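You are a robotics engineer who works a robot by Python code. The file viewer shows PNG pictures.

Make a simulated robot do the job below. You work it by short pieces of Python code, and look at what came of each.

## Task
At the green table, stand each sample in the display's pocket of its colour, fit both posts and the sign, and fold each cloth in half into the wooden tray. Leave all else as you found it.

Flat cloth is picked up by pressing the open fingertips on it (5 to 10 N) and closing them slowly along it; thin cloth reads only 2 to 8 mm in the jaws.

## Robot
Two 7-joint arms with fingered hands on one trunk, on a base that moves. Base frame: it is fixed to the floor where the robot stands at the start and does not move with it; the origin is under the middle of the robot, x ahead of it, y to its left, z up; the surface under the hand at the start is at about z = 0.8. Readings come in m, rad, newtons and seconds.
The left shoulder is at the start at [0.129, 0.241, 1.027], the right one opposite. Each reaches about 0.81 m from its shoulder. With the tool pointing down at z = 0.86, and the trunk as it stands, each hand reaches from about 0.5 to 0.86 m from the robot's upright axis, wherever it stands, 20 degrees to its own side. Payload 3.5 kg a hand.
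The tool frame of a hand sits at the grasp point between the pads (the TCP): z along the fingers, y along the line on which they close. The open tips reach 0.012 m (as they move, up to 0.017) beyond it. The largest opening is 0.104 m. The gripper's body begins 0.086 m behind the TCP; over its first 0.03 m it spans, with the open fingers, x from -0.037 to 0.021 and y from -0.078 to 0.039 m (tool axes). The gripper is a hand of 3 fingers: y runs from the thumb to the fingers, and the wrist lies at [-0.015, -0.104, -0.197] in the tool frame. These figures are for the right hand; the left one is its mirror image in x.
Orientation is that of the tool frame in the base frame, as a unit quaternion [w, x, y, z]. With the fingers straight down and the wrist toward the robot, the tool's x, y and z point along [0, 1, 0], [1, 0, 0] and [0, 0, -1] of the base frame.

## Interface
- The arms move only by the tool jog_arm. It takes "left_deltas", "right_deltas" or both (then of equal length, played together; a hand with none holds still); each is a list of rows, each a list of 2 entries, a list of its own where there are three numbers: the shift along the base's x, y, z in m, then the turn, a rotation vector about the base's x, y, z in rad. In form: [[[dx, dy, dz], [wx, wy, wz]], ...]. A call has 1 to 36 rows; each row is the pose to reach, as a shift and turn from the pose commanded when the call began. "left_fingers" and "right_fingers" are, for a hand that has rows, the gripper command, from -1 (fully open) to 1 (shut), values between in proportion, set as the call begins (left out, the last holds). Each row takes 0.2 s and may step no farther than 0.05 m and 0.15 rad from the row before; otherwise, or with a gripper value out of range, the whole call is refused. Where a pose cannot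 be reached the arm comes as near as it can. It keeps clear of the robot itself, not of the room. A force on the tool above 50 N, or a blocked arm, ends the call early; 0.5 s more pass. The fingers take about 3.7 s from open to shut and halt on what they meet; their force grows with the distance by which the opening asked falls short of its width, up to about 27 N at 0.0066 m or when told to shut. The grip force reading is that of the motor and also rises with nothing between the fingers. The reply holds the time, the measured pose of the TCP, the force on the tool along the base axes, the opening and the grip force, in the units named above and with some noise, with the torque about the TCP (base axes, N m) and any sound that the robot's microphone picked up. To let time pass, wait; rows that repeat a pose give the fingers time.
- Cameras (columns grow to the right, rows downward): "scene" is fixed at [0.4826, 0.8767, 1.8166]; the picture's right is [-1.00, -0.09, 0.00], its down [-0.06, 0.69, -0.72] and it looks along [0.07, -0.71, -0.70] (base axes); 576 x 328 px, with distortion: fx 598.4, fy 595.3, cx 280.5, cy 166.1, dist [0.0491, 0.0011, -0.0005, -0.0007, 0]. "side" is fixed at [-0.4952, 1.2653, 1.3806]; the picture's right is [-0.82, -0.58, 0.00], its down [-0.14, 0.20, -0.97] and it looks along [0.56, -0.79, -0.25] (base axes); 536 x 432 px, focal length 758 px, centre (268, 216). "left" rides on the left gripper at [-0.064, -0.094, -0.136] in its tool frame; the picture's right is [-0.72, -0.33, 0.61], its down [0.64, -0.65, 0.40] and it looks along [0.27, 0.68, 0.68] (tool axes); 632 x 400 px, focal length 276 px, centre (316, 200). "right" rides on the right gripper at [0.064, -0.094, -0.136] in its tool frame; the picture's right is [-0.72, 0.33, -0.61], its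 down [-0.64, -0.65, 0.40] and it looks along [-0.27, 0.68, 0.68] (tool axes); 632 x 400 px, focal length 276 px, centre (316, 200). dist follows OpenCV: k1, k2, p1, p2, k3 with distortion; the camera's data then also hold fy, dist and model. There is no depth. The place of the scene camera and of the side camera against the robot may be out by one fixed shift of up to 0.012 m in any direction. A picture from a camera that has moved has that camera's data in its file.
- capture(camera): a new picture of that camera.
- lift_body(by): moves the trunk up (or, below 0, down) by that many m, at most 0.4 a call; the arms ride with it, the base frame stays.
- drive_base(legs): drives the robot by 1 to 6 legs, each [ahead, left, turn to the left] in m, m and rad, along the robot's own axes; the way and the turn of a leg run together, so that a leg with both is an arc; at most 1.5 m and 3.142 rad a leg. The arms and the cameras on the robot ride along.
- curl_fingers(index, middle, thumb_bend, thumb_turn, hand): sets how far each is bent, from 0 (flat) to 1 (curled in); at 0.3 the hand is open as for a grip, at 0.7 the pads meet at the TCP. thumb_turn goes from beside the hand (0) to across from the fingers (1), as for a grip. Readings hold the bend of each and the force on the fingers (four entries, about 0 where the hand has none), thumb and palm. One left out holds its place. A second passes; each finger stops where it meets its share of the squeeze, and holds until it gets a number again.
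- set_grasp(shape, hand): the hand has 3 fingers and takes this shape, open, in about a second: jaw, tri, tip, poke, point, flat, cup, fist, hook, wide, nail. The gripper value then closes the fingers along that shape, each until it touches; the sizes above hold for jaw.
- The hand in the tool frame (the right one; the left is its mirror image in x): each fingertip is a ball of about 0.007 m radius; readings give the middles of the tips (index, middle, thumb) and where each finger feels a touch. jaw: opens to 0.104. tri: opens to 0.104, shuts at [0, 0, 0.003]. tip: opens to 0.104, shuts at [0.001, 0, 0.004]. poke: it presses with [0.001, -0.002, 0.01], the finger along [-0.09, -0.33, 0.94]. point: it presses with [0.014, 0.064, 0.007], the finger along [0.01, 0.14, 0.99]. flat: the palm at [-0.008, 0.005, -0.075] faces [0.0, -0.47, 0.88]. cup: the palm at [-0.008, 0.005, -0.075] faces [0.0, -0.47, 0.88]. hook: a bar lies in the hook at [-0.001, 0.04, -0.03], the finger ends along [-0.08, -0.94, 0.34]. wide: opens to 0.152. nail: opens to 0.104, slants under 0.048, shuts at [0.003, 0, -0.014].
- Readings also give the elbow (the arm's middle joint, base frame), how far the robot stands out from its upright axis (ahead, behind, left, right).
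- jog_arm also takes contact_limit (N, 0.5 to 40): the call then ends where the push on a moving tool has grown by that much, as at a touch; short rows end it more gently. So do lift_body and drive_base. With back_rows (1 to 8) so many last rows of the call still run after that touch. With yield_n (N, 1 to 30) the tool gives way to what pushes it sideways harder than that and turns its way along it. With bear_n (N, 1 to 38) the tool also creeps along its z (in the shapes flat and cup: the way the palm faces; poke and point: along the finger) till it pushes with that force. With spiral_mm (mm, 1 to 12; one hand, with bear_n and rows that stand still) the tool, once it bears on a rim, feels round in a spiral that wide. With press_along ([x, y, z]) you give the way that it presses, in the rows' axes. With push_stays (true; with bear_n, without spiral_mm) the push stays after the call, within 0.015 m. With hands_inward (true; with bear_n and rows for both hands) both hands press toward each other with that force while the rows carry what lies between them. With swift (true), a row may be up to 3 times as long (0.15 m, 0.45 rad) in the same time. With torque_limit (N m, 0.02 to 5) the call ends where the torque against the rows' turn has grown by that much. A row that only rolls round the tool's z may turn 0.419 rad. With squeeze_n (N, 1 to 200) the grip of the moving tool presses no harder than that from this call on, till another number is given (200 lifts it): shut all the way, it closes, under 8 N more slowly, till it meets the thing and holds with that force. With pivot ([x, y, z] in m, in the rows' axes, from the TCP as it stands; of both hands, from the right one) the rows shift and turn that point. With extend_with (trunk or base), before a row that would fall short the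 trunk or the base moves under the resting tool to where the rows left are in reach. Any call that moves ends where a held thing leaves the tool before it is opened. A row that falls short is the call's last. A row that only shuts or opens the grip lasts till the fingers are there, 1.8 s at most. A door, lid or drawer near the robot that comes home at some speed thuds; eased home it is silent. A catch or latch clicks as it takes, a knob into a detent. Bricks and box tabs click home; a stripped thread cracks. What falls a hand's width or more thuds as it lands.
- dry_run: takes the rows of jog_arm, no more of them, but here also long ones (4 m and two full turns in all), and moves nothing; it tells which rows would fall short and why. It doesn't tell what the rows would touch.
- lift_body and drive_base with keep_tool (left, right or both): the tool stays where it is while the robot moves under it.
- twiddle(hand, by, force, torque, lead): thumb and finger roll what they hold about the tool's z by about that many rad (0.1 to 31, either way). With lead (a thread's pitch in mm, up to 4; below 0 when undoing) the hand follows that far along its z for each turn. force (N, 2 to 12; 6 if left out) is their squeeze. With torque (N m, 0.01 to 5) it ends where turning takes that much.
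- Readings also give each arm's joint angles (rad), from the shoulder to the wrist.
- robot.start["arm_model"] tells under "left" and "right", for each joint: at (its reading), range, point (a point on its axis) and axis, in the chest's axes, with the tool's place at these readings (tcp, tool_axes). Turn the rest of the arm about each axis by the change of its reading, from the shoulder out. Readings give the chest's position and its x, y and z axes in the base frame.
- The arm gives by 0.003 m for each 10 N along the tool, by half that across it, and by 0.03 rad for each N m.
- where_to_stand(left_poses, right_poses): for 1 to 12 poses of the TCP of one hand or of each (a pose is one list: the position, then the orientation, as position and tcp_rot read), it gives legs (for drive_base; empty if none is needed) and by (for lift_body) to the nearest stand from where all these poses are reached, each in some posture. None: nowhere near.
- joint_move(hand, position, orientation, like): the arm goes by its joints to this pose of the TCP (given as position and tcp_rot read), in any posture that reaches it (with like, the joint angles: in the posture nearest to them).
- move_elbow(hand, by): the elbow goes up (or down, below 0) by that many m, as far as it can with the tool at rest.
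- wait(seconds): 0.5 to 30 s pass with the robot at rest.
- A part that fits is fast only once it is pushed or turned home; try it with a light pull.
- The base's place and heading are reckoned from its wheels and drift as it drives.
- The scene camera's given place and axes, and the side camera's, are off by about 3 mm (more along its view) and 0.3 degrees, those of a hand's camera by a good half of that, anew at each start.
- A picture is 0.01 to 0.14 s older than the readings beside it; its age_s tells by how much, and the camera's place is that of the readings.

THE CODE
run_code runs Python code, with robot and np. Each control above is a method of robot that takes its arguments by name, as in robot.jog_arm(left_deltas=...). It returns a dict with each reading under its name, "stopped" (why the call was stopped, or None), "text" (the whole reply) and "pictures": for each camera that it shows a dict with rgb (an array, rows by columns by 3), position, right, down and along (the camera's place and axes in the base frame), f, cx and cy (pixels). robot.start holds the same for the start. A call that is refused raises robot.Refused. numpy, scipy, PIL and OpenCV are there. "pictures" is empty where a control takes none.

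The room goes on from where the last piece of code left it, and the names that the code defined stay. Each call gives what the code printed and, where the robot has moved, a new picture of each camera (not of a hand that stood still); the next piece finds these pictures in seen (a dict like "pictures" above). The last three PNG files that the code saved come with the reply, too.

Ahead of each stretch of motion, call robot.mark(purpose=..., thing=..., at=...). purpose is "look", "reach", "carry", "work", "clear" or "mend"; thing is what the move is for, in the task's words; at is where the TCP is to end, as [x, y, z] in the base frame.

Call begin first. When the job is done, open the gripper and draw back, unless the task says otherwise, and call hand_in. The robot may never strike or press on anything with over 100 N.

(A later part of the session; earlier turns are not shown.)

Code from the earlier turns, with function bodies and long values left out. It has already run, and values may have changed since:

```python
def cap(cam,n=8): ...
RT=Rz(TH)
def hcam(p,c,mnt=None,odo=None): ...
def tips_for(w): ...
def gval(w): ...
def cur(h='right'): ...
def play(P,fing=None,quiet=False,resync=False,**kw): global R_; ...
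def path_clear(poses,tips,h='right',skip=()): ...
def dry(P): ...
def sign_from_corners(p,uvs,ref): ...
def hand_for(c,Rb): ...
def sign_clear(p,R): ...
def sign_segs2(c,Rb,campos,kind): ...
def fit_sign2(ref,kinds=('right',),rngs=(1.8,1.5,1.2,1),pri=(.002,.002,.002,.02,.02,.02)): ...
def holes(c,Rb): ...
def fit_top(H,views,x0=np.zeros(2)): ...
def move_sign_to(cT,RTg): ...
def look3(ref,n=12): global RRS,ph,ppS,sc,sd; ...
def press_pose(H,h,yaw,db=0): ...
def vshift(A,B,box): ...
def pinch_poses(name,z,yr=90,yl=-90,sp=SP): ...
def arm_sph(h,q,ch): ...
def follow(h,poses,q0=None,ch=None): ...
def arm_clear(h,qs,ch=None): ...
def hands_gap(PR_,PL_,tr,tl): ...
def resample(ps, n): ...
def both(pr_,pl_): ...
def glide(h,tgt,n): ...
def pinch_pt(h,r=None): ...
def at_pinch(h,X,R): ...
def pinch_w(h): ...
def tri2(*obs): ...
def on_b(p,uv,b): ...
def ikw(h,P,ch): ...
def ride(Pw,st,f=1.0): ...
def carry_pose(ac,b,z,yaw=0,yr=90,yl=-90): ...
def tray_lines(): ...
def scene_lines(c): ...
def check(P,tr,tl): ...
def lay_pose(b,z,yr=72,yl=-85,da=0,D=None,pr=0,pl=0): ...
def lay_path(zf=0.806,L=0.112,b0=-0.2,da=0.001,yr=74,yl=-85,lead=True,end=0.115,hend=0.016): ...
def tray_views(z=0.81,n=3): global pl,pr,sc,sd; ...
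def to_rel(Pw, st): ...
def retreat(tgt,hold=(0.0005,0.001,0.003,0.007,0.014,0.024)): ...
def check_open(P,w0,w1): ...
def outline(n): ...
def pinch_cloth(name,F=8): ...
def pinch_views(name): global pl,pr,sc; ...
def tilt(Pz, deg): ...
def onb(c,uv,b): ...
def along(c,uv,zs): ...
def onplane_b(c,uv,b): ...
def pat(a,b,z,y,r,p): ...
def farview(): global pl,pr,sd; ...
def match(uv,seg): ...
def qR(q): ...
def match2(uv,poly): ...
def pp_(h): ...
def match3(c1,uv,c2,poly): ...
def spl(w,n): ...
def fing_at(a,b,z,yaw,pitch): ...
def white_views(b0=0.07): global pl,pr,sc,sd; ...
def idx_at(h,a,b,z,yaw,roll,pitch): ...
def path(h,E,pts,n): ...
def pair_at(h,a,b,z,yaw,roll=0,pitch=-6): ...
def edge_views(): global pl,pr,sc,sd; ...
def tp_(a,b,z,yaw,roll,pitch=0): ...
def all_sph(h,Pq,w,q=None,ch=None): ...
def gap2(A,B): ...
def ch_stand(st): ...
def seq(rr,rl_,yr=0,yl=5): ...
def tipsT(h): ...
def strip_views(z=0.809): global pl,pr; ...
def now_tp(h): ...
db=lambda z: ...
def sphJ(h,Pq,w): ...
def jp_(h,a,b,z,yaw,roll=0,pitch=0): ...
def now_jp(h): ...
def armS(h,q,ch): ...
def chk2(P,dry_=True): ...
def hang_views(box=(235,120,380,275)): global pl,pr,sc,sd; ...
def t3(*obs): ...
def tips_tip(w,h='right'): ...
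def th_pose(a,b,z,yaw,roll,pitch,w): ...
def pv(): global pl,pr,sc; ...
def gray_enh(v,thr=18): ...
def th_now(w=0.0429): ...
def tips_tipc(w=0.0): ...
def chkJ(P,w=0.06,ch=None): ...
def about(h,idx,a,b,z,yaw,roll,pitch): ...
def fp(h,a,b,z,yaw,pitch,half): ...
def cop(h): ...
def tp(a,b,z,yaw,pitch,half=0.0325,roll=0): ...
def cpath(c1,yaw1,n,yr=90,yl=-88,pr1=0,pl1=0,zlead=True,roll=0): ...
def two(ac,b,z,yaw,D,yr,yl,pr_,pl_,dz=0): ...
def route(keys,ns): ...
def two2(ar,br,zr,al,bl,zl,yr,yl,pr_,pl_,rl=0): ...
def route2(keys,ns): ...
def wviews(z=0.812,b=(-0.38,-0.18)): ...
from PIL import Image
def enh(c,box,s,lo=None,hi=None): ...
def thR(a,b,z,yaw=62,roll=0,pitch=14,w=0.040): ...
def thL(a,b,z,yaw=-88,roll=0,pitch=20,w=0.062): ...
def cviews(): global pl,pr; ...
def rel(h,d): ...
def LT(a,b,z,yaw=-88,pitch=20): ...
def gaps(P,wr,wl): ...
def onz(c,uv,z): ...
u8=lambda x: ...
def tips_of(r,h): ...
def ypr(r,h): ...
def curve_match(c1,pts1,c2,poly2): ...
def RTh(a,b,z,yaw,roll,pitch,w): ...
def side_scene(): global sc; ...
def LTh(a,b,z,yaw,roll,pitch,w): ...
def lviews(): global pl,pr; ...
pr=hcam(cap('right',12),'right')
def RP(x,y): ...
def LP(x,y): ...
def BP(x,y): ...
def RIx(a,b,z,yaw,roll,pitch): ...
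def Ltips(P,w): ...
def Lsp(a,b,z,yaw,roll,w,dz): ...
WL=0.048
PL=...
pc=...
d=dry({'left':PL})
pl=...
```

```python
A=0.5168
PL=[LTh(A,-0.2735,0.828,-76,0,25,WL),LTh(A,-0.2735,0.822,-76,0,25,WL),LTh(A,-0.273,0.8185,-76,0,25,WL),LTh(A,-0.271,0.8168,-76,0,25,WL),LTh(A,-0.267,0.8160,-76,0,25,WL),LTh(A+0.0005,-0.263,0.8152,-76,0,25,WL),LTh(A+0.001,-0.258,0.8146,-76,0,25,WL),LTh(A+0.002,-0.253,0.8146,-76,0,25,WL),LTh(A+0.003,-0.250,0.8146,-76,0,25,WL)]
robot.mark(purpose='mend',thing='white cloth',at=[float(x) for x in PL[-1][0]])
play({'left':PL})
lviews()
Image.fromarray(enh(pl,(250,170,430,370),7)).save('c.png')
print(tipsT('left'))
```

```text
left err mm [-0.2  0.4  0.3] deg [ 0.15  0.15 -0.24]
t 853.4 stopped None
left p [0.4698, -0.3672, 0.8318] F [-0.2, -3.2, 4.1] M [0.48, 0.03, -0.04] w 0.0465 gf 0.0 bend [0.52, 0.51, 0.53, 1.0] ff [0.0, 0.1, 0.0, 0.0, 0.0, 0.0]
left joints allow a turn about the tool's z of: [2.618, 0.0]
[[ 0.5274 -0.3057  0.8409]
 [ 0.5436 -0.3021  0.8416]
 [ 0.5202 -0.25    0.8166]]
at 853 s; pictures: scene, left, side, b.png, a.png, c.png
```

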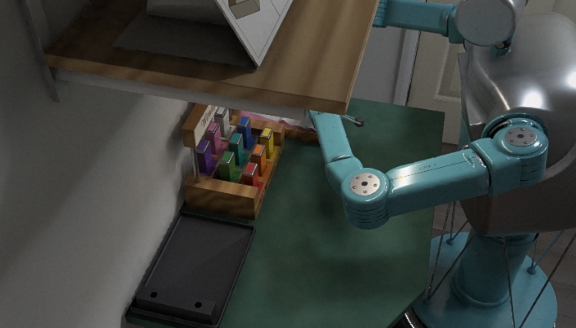

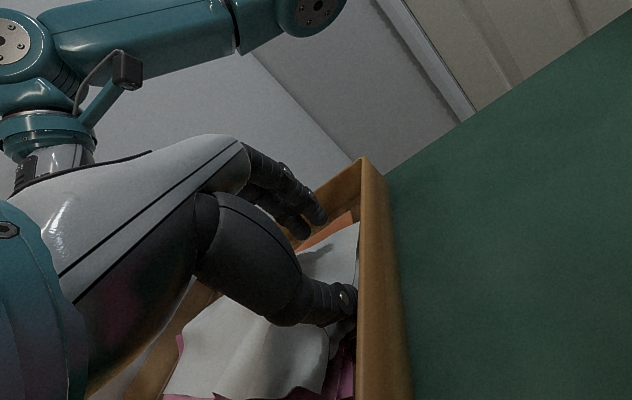

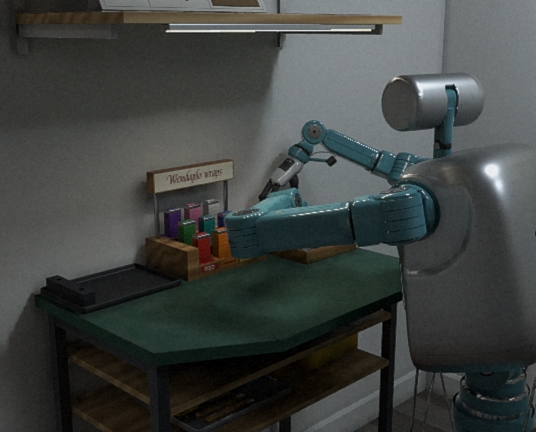

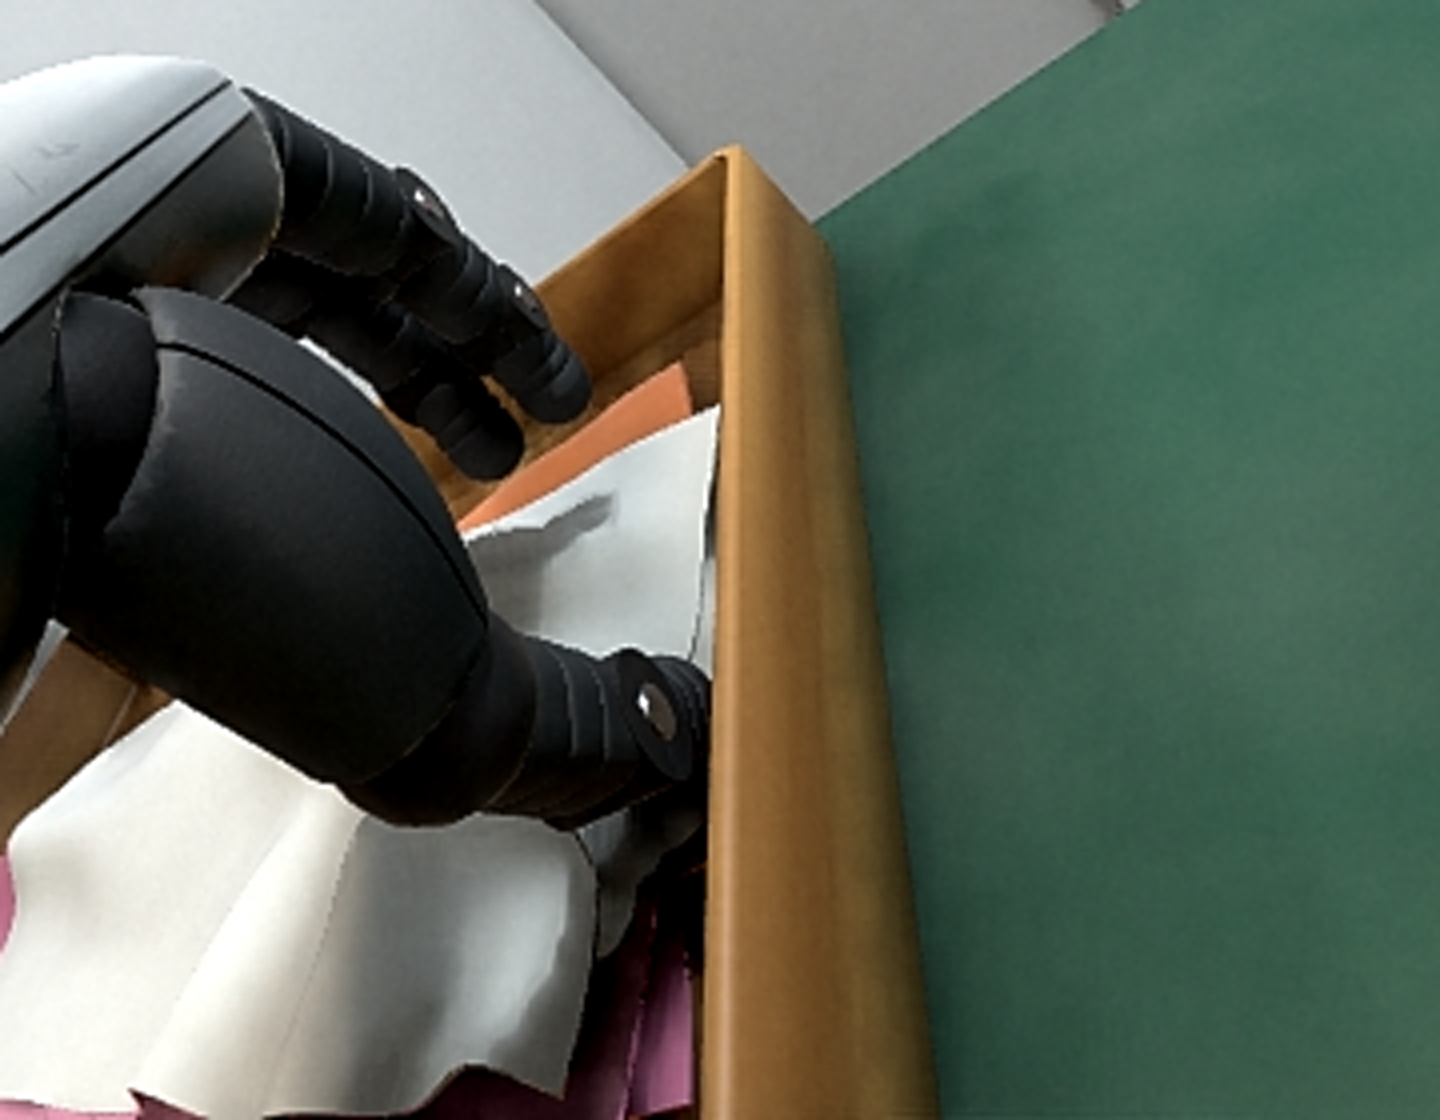

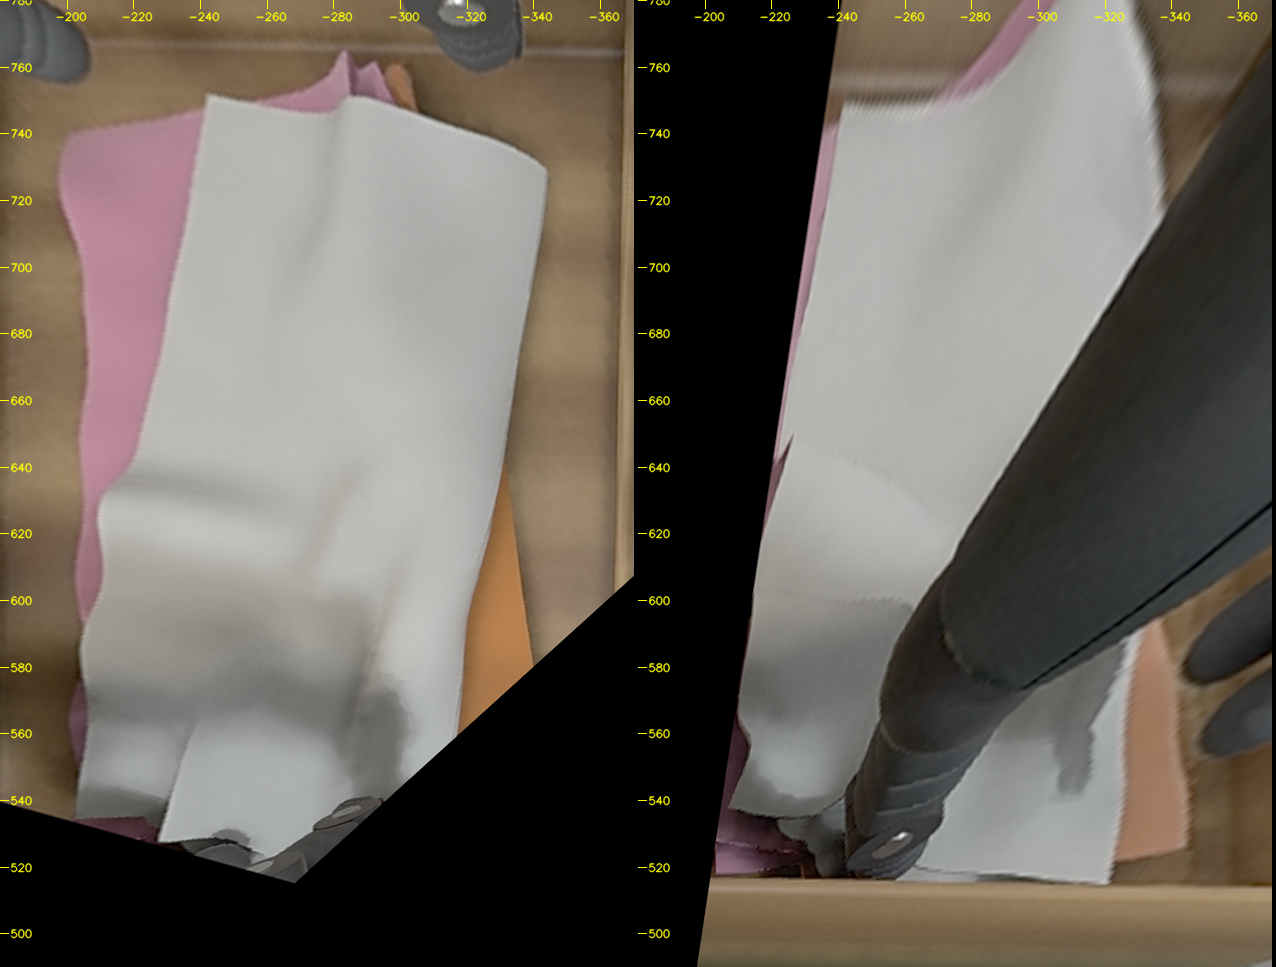

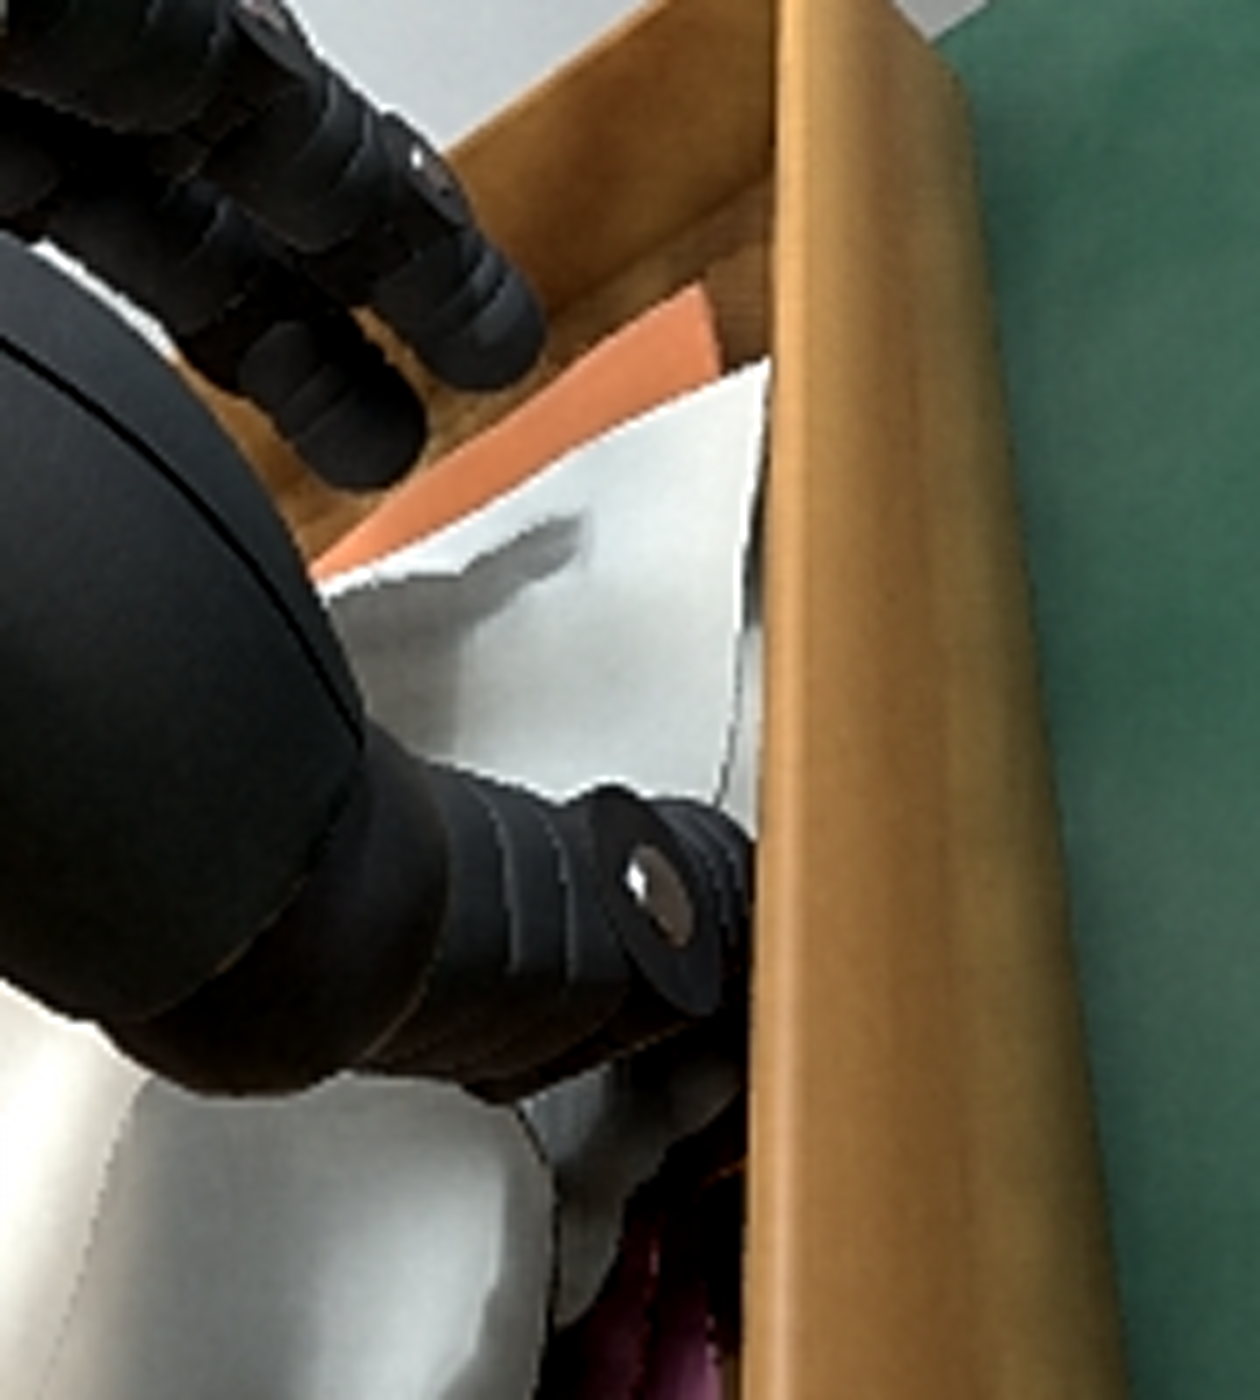

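```python
PL=[LTh(0.5198,-0.250,0.821,-76,0,25,WL),LTh(0.520,-0.249,0.833,-76,0,25,WL),LTh(0.526,-0.246,0.847,-76,0,23,WL),LTh(0.543,-0.240,0.858,-76,0,21,WL),LTh(0.564,-0.234,0.862,-75,0,19,WL),LTh(0.579,-0.230,0.862,-75,0,17,WL),LTh(0.583,-0.229,0.862,-75,0,17,WL)]
robot.mark(purpose='clear',thing='white cloth',at=[float(x) for x in PL[-1][0]])
play({'left':PL})
lviews()
pl=hcam(cap('left',25),'left')
Image.fromarray(enh(pl,(380,180,560,380),7)).save('c.png')
print(tipsT('left'),(pl['position']@RT).round(3))
```

```text
left err mm [-0.4  0.5 -1. ] deg [ 0.07  0.15 -0.23]
t 855.1 stopped None
left p [0.5361, -0.3593, 0.874] F [-0.2, -1.3, 1.1] M [0.27, 0.02, 0.0] w 0.048 gf 0.0 bend [0.52, 0.51, 0.51, 1.0] ff [0.0, 0.0, 0.0, 0.0, 0.0, 0.1]
left joints allow a turn about the tool's z of: [1.047, -0.349]
[[ 0.5921 -0.2874  0.879 ]
 [ 0.6083 -0.2836  0.8796]
 [ 0.5823 -0.2275  0.8622]] [ 0.496 -0.147  0.977]
at 855 s; pictures: scene, left, side, b.png, a.png, c.png
```

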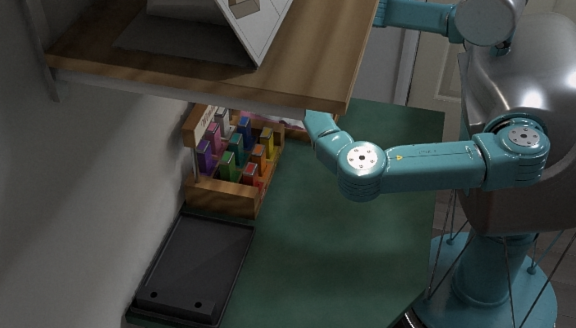

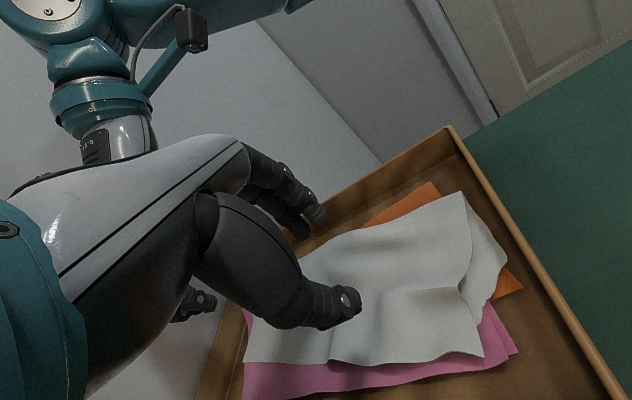

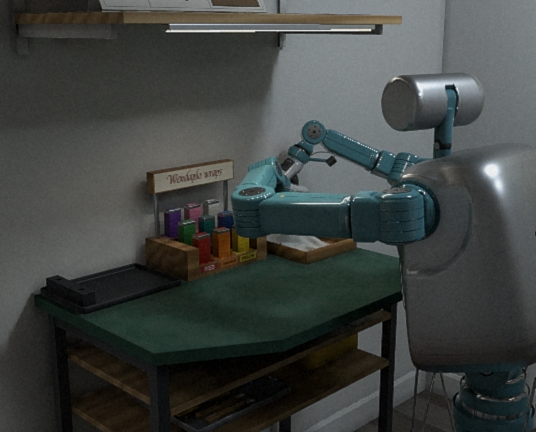

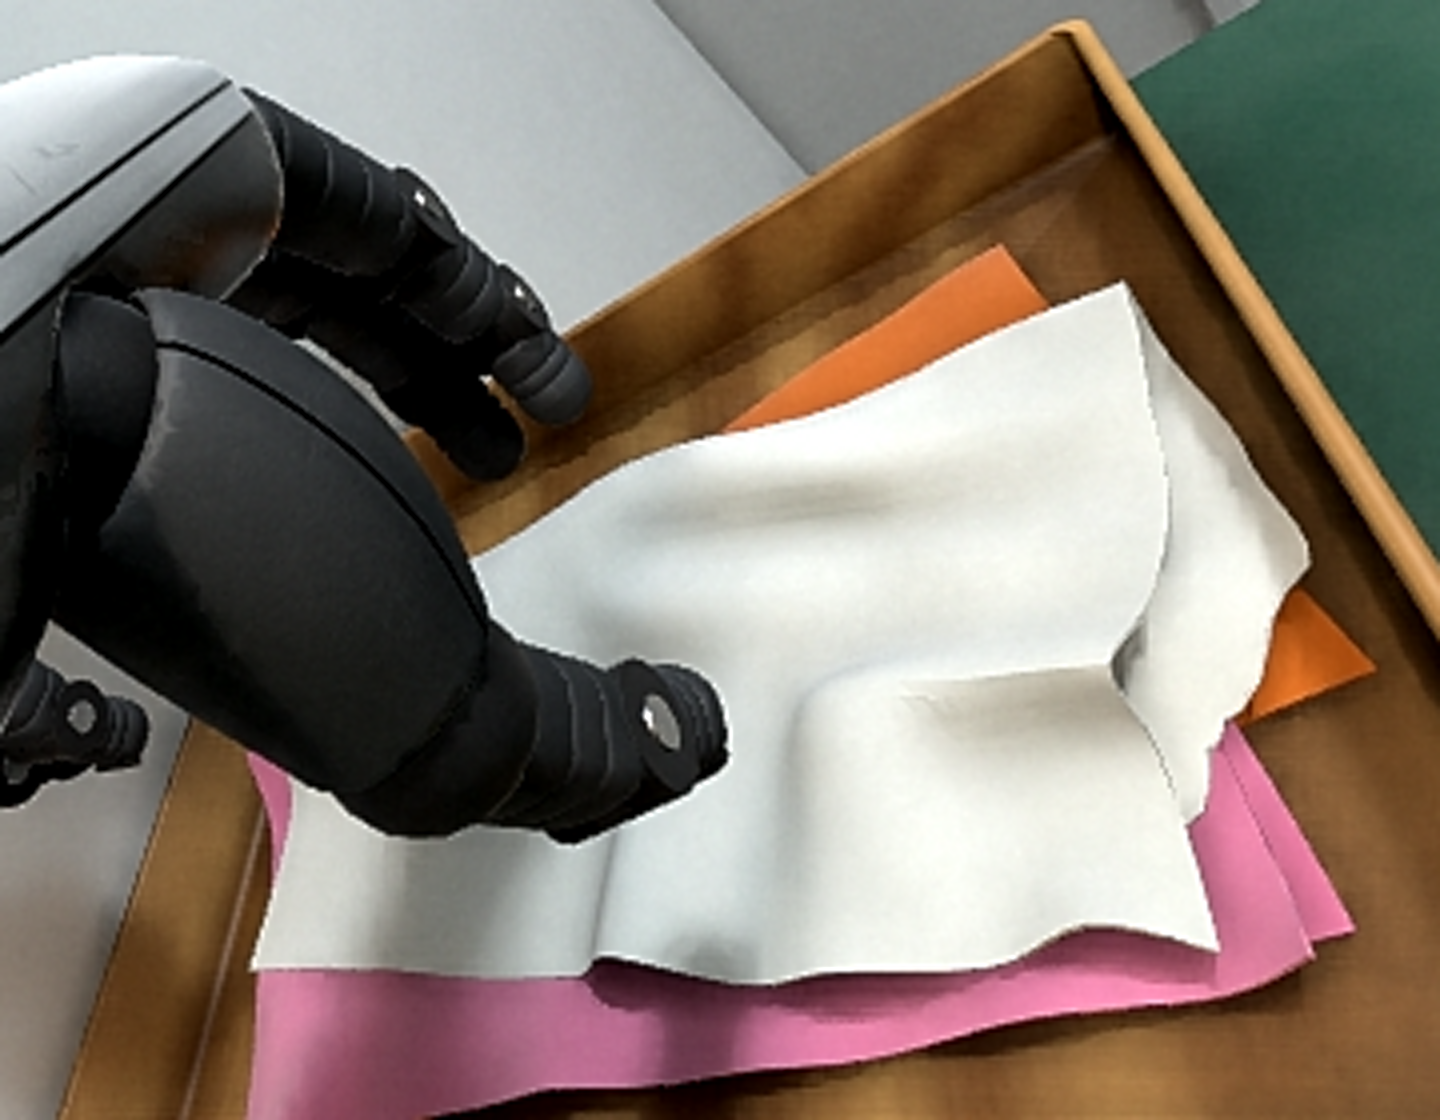

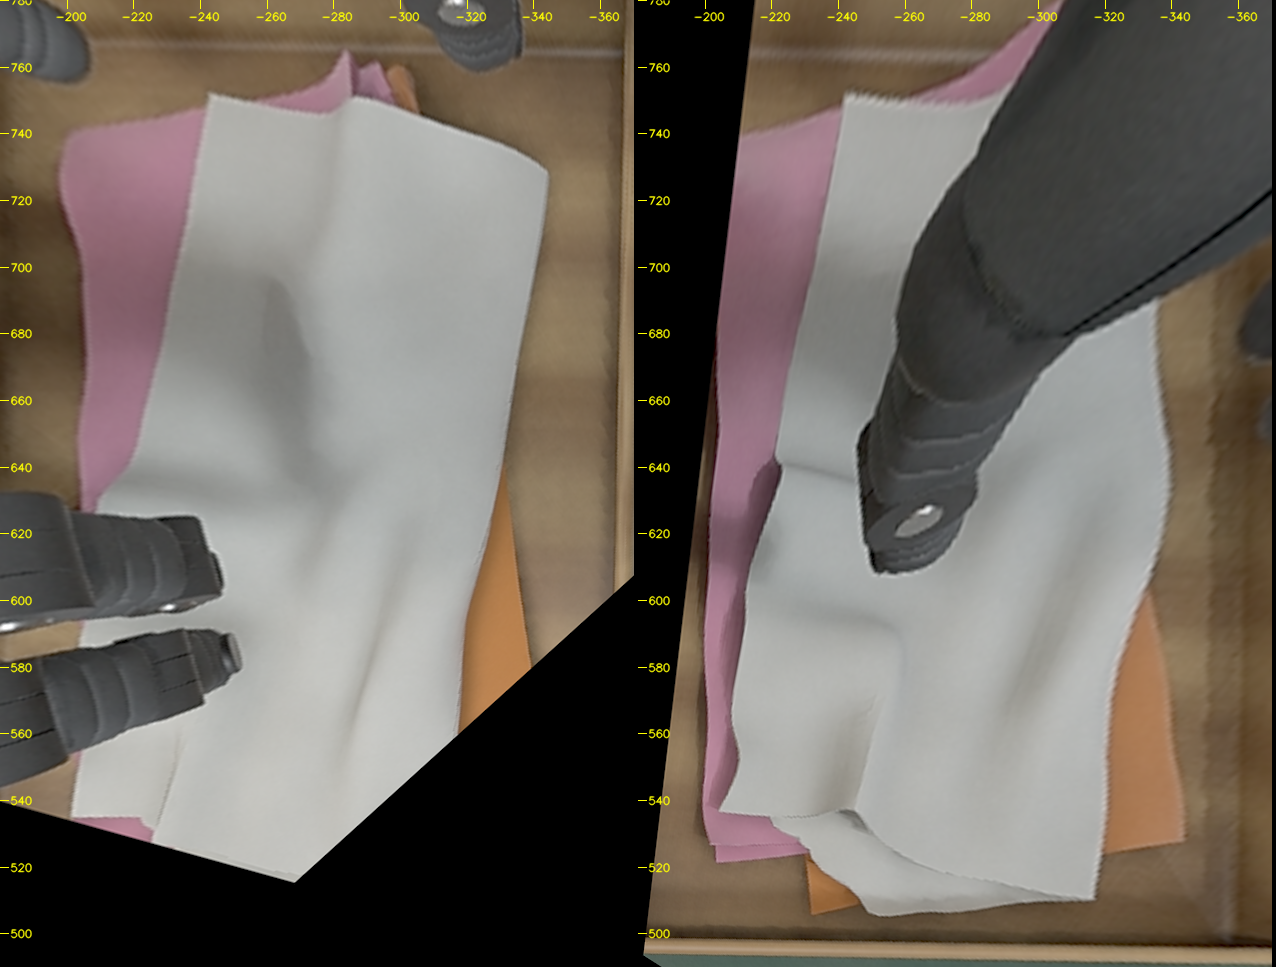

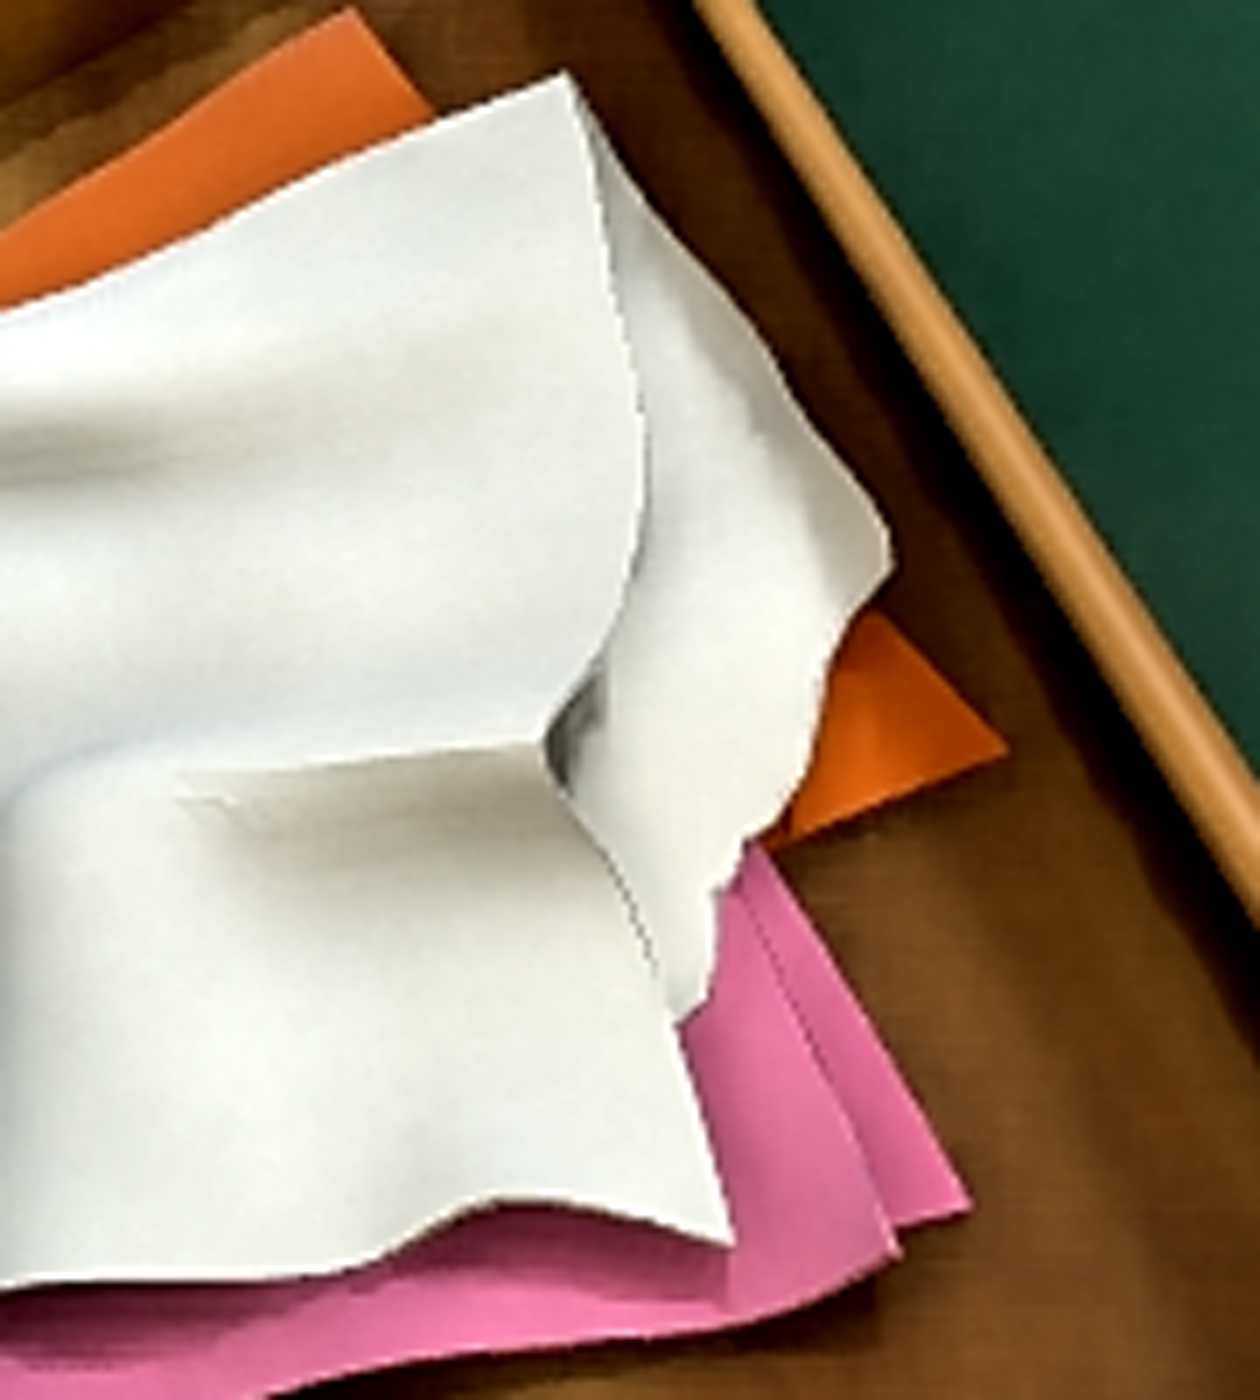

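```python
Image.fromarray(enh(pr,(0,0,200,140),7)).save('c.png')
W0=0.026
for yaw in (-85,-92,-100):
    A=jp_('left',0.549,-0.2415,0.8175,yaw,0,0.5); H=jp_('left',0.551,-0.2415,0.84,yaw,0,0.5); B=jp_('left',0.549,-0.262,0.821,yaw,0,0.5)
    P=glide('left',H,7)+[A,B]; q=follow('left',P)
    print(yaw,Ltips(A,W0).tolist(),'ik',round(max(e for _,e in q),4),q[-1][0].round(2),path_clear([A,B],tips_for(W0)*[-1,1,1],'left',skip=('table',)),arm_clear('left',q),min(gaps({'left':P,'right':[cur('right')]*len(P)},0.07,0.04)[0]))
```

```text
-85 [[0.5436, -0.2625, 0.8167], [0.5605, -0.261, 0.8157], [0.5461, -0.2216, 0.8163]] ik 0.0001 [ 1.84  0.15 -1.54  1.37  1.83 -0.99 -0.5 ] ((24.6, 'trayL', 'thumb1'), 0) (63, 'blockR', 7) 59
-92 [[0.5411, -0.2616, 0.8167], [0.5581, -0.2622, 0.8157], [0.5485, -0.2214, 0.8163]] ik 0.0 [ 1.82  0.12 -1.5   1.29  1.89 -1.08 -0.68] ((24.3, 'trayL', 'thumb1'), 0) (59, 'blockR', 7) 59
-100 [[0.5384, -0.2603, 0.8167], [0.5551, -0.2633, 0.8157], [0.5513, -0.2215, 0.8163]] ik 0.0001 [ 1.8   0.07 -1.47  1.19  1.95 -1.18 -0.87] ((24.4, 'trayL', 'thumb1'), 0) (57, 'blockR', 7) 59
at 855 s; pictures: c.png
```

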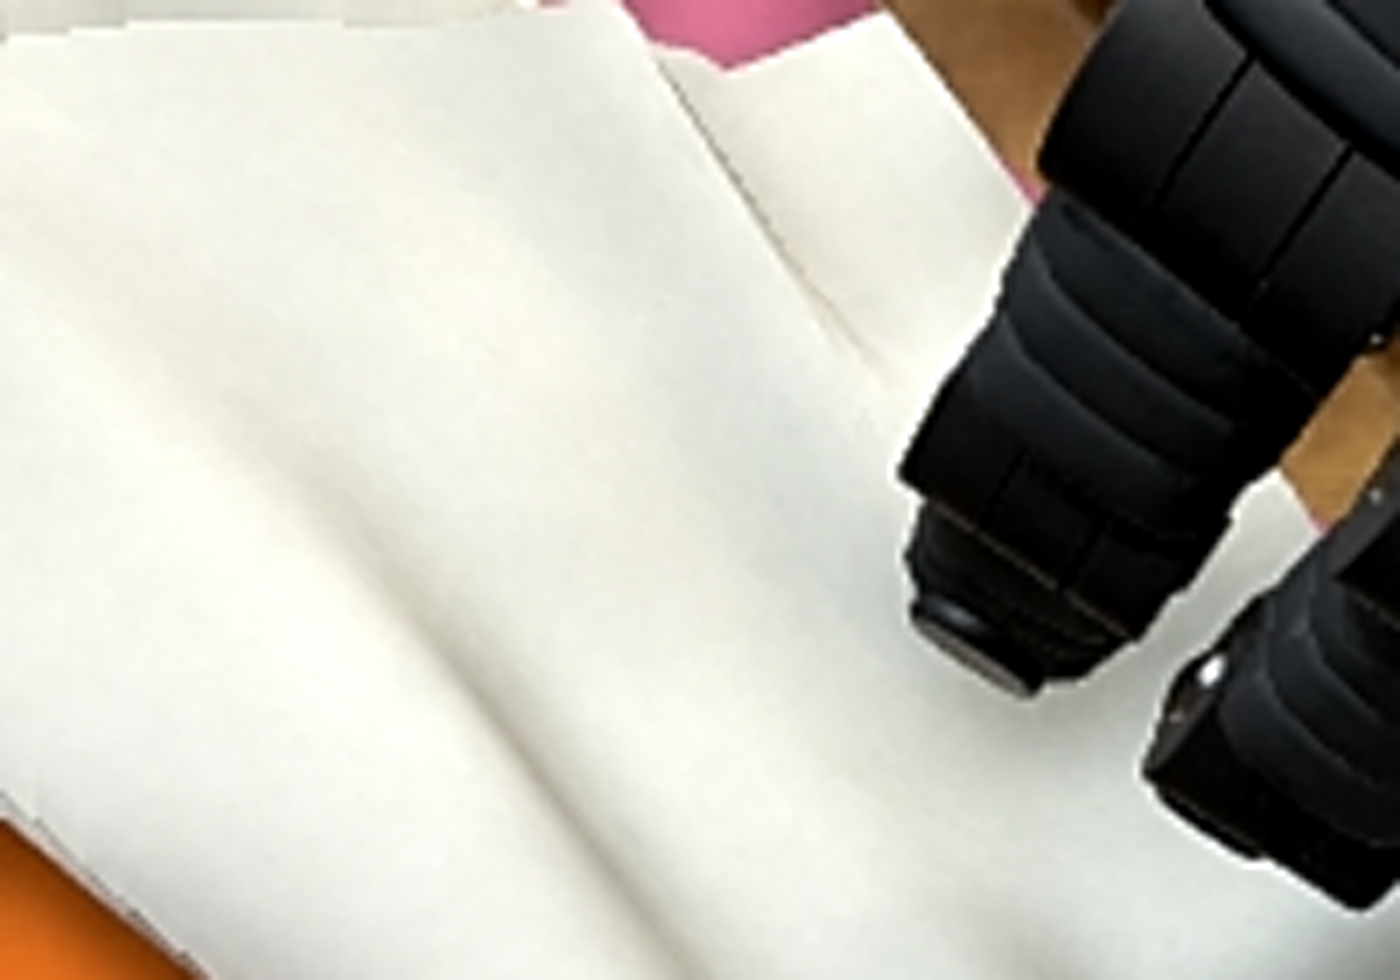

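```python
lviews()
print(tipsT('left'), tipsT('right'))
```

```text
[[ 0.5921 -0.2874  0.879 ]
 [ 0.6083 -0.2836  0.8796]
 [ 0.5823 -0.2275  0.8622]] [[ 0.7125 -0.2601  0.8809]
 [ 0.7303 -0.2616  0.8858]
 [ 0.7119 -0.3456  0.8889]]
at 855 s; pictures: b.png, a.png
```

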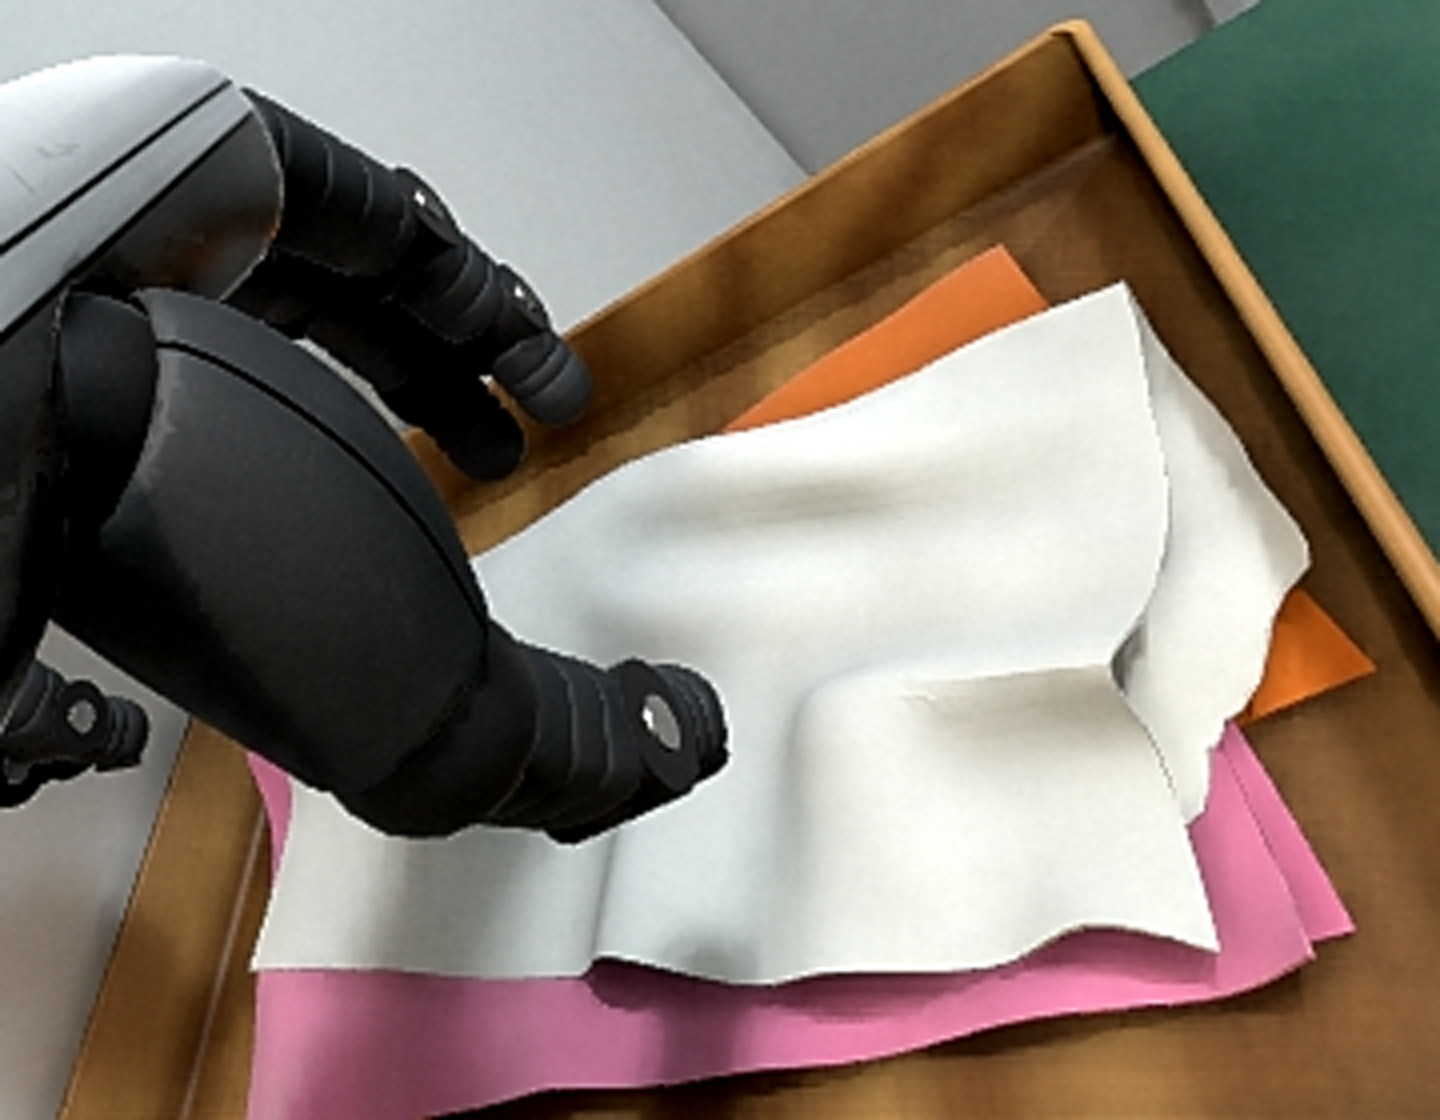

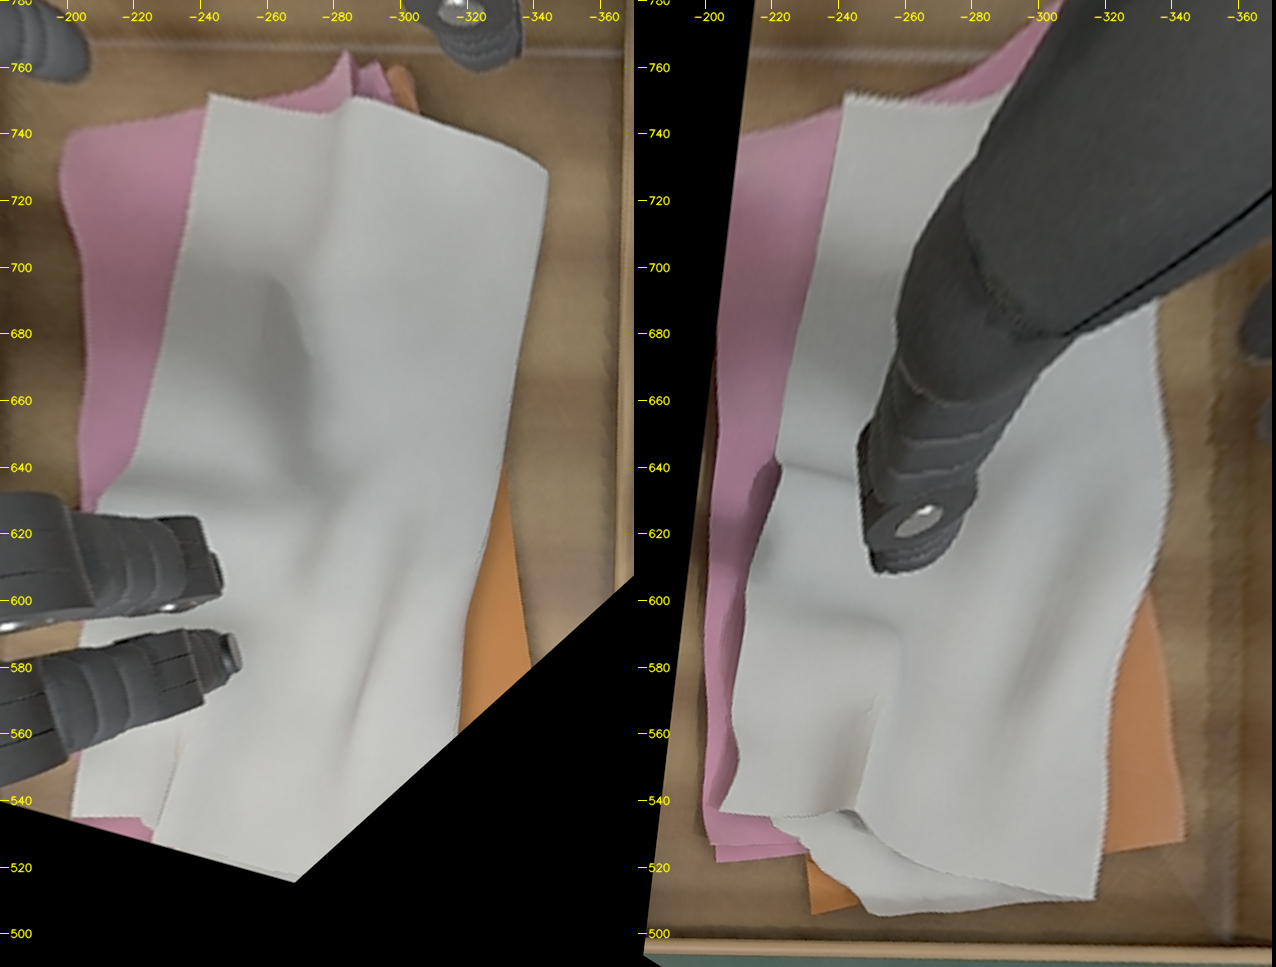

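```python
W0=0.026
Eh=jp_('left',0.551,-0.2415,0.84,-92,0,0.5)
P=glide('left',Eh,7)
print(dry({'left':P}))
print(Ltips(Eh,W0))
robot.mark(purpose='reach',thing='white cloth',at=[float(x) for x in jp_('left',0.549,-0.2415,0.819,-92,0,0.5)[0]])
r=play({'left':P},{'left':gval(W0)})
print(tipsT('left'))
lviews()
```

```text
every row is in reach
[[ 0.5431 -0.2616  0.8392]
 [ 0.5601 -0.2622  0.8382]
 [ 0.5505 -0.2214  0.8388]]
left err mm [-0.2  0.3 -0.3] deg [ 0.28  0.15 -0.14]
t 856.8 stopped None
left p [0.4988, -0.3376, 0.8427] F [-0.1, -0.6, 1.4] M [0.17, -0.05, -0.01] w 0.0246 gf 0.1 bend [0.6, 0.6, 0.6, 1.0] ff [0.0, 0.1, 0.1, 0.0, 0.0, 0.1]
left joints allow a turn about the tool's z of: [0.873, -2.793]
[[ 0.5428 -0.2622  0.8389]
 [ 0.5594 -0.2619  0.8389]
 [ 0.5506 -0.2205  0.8405]]
at 857 s; pictures: scene, left, side, b.png, a.png
```

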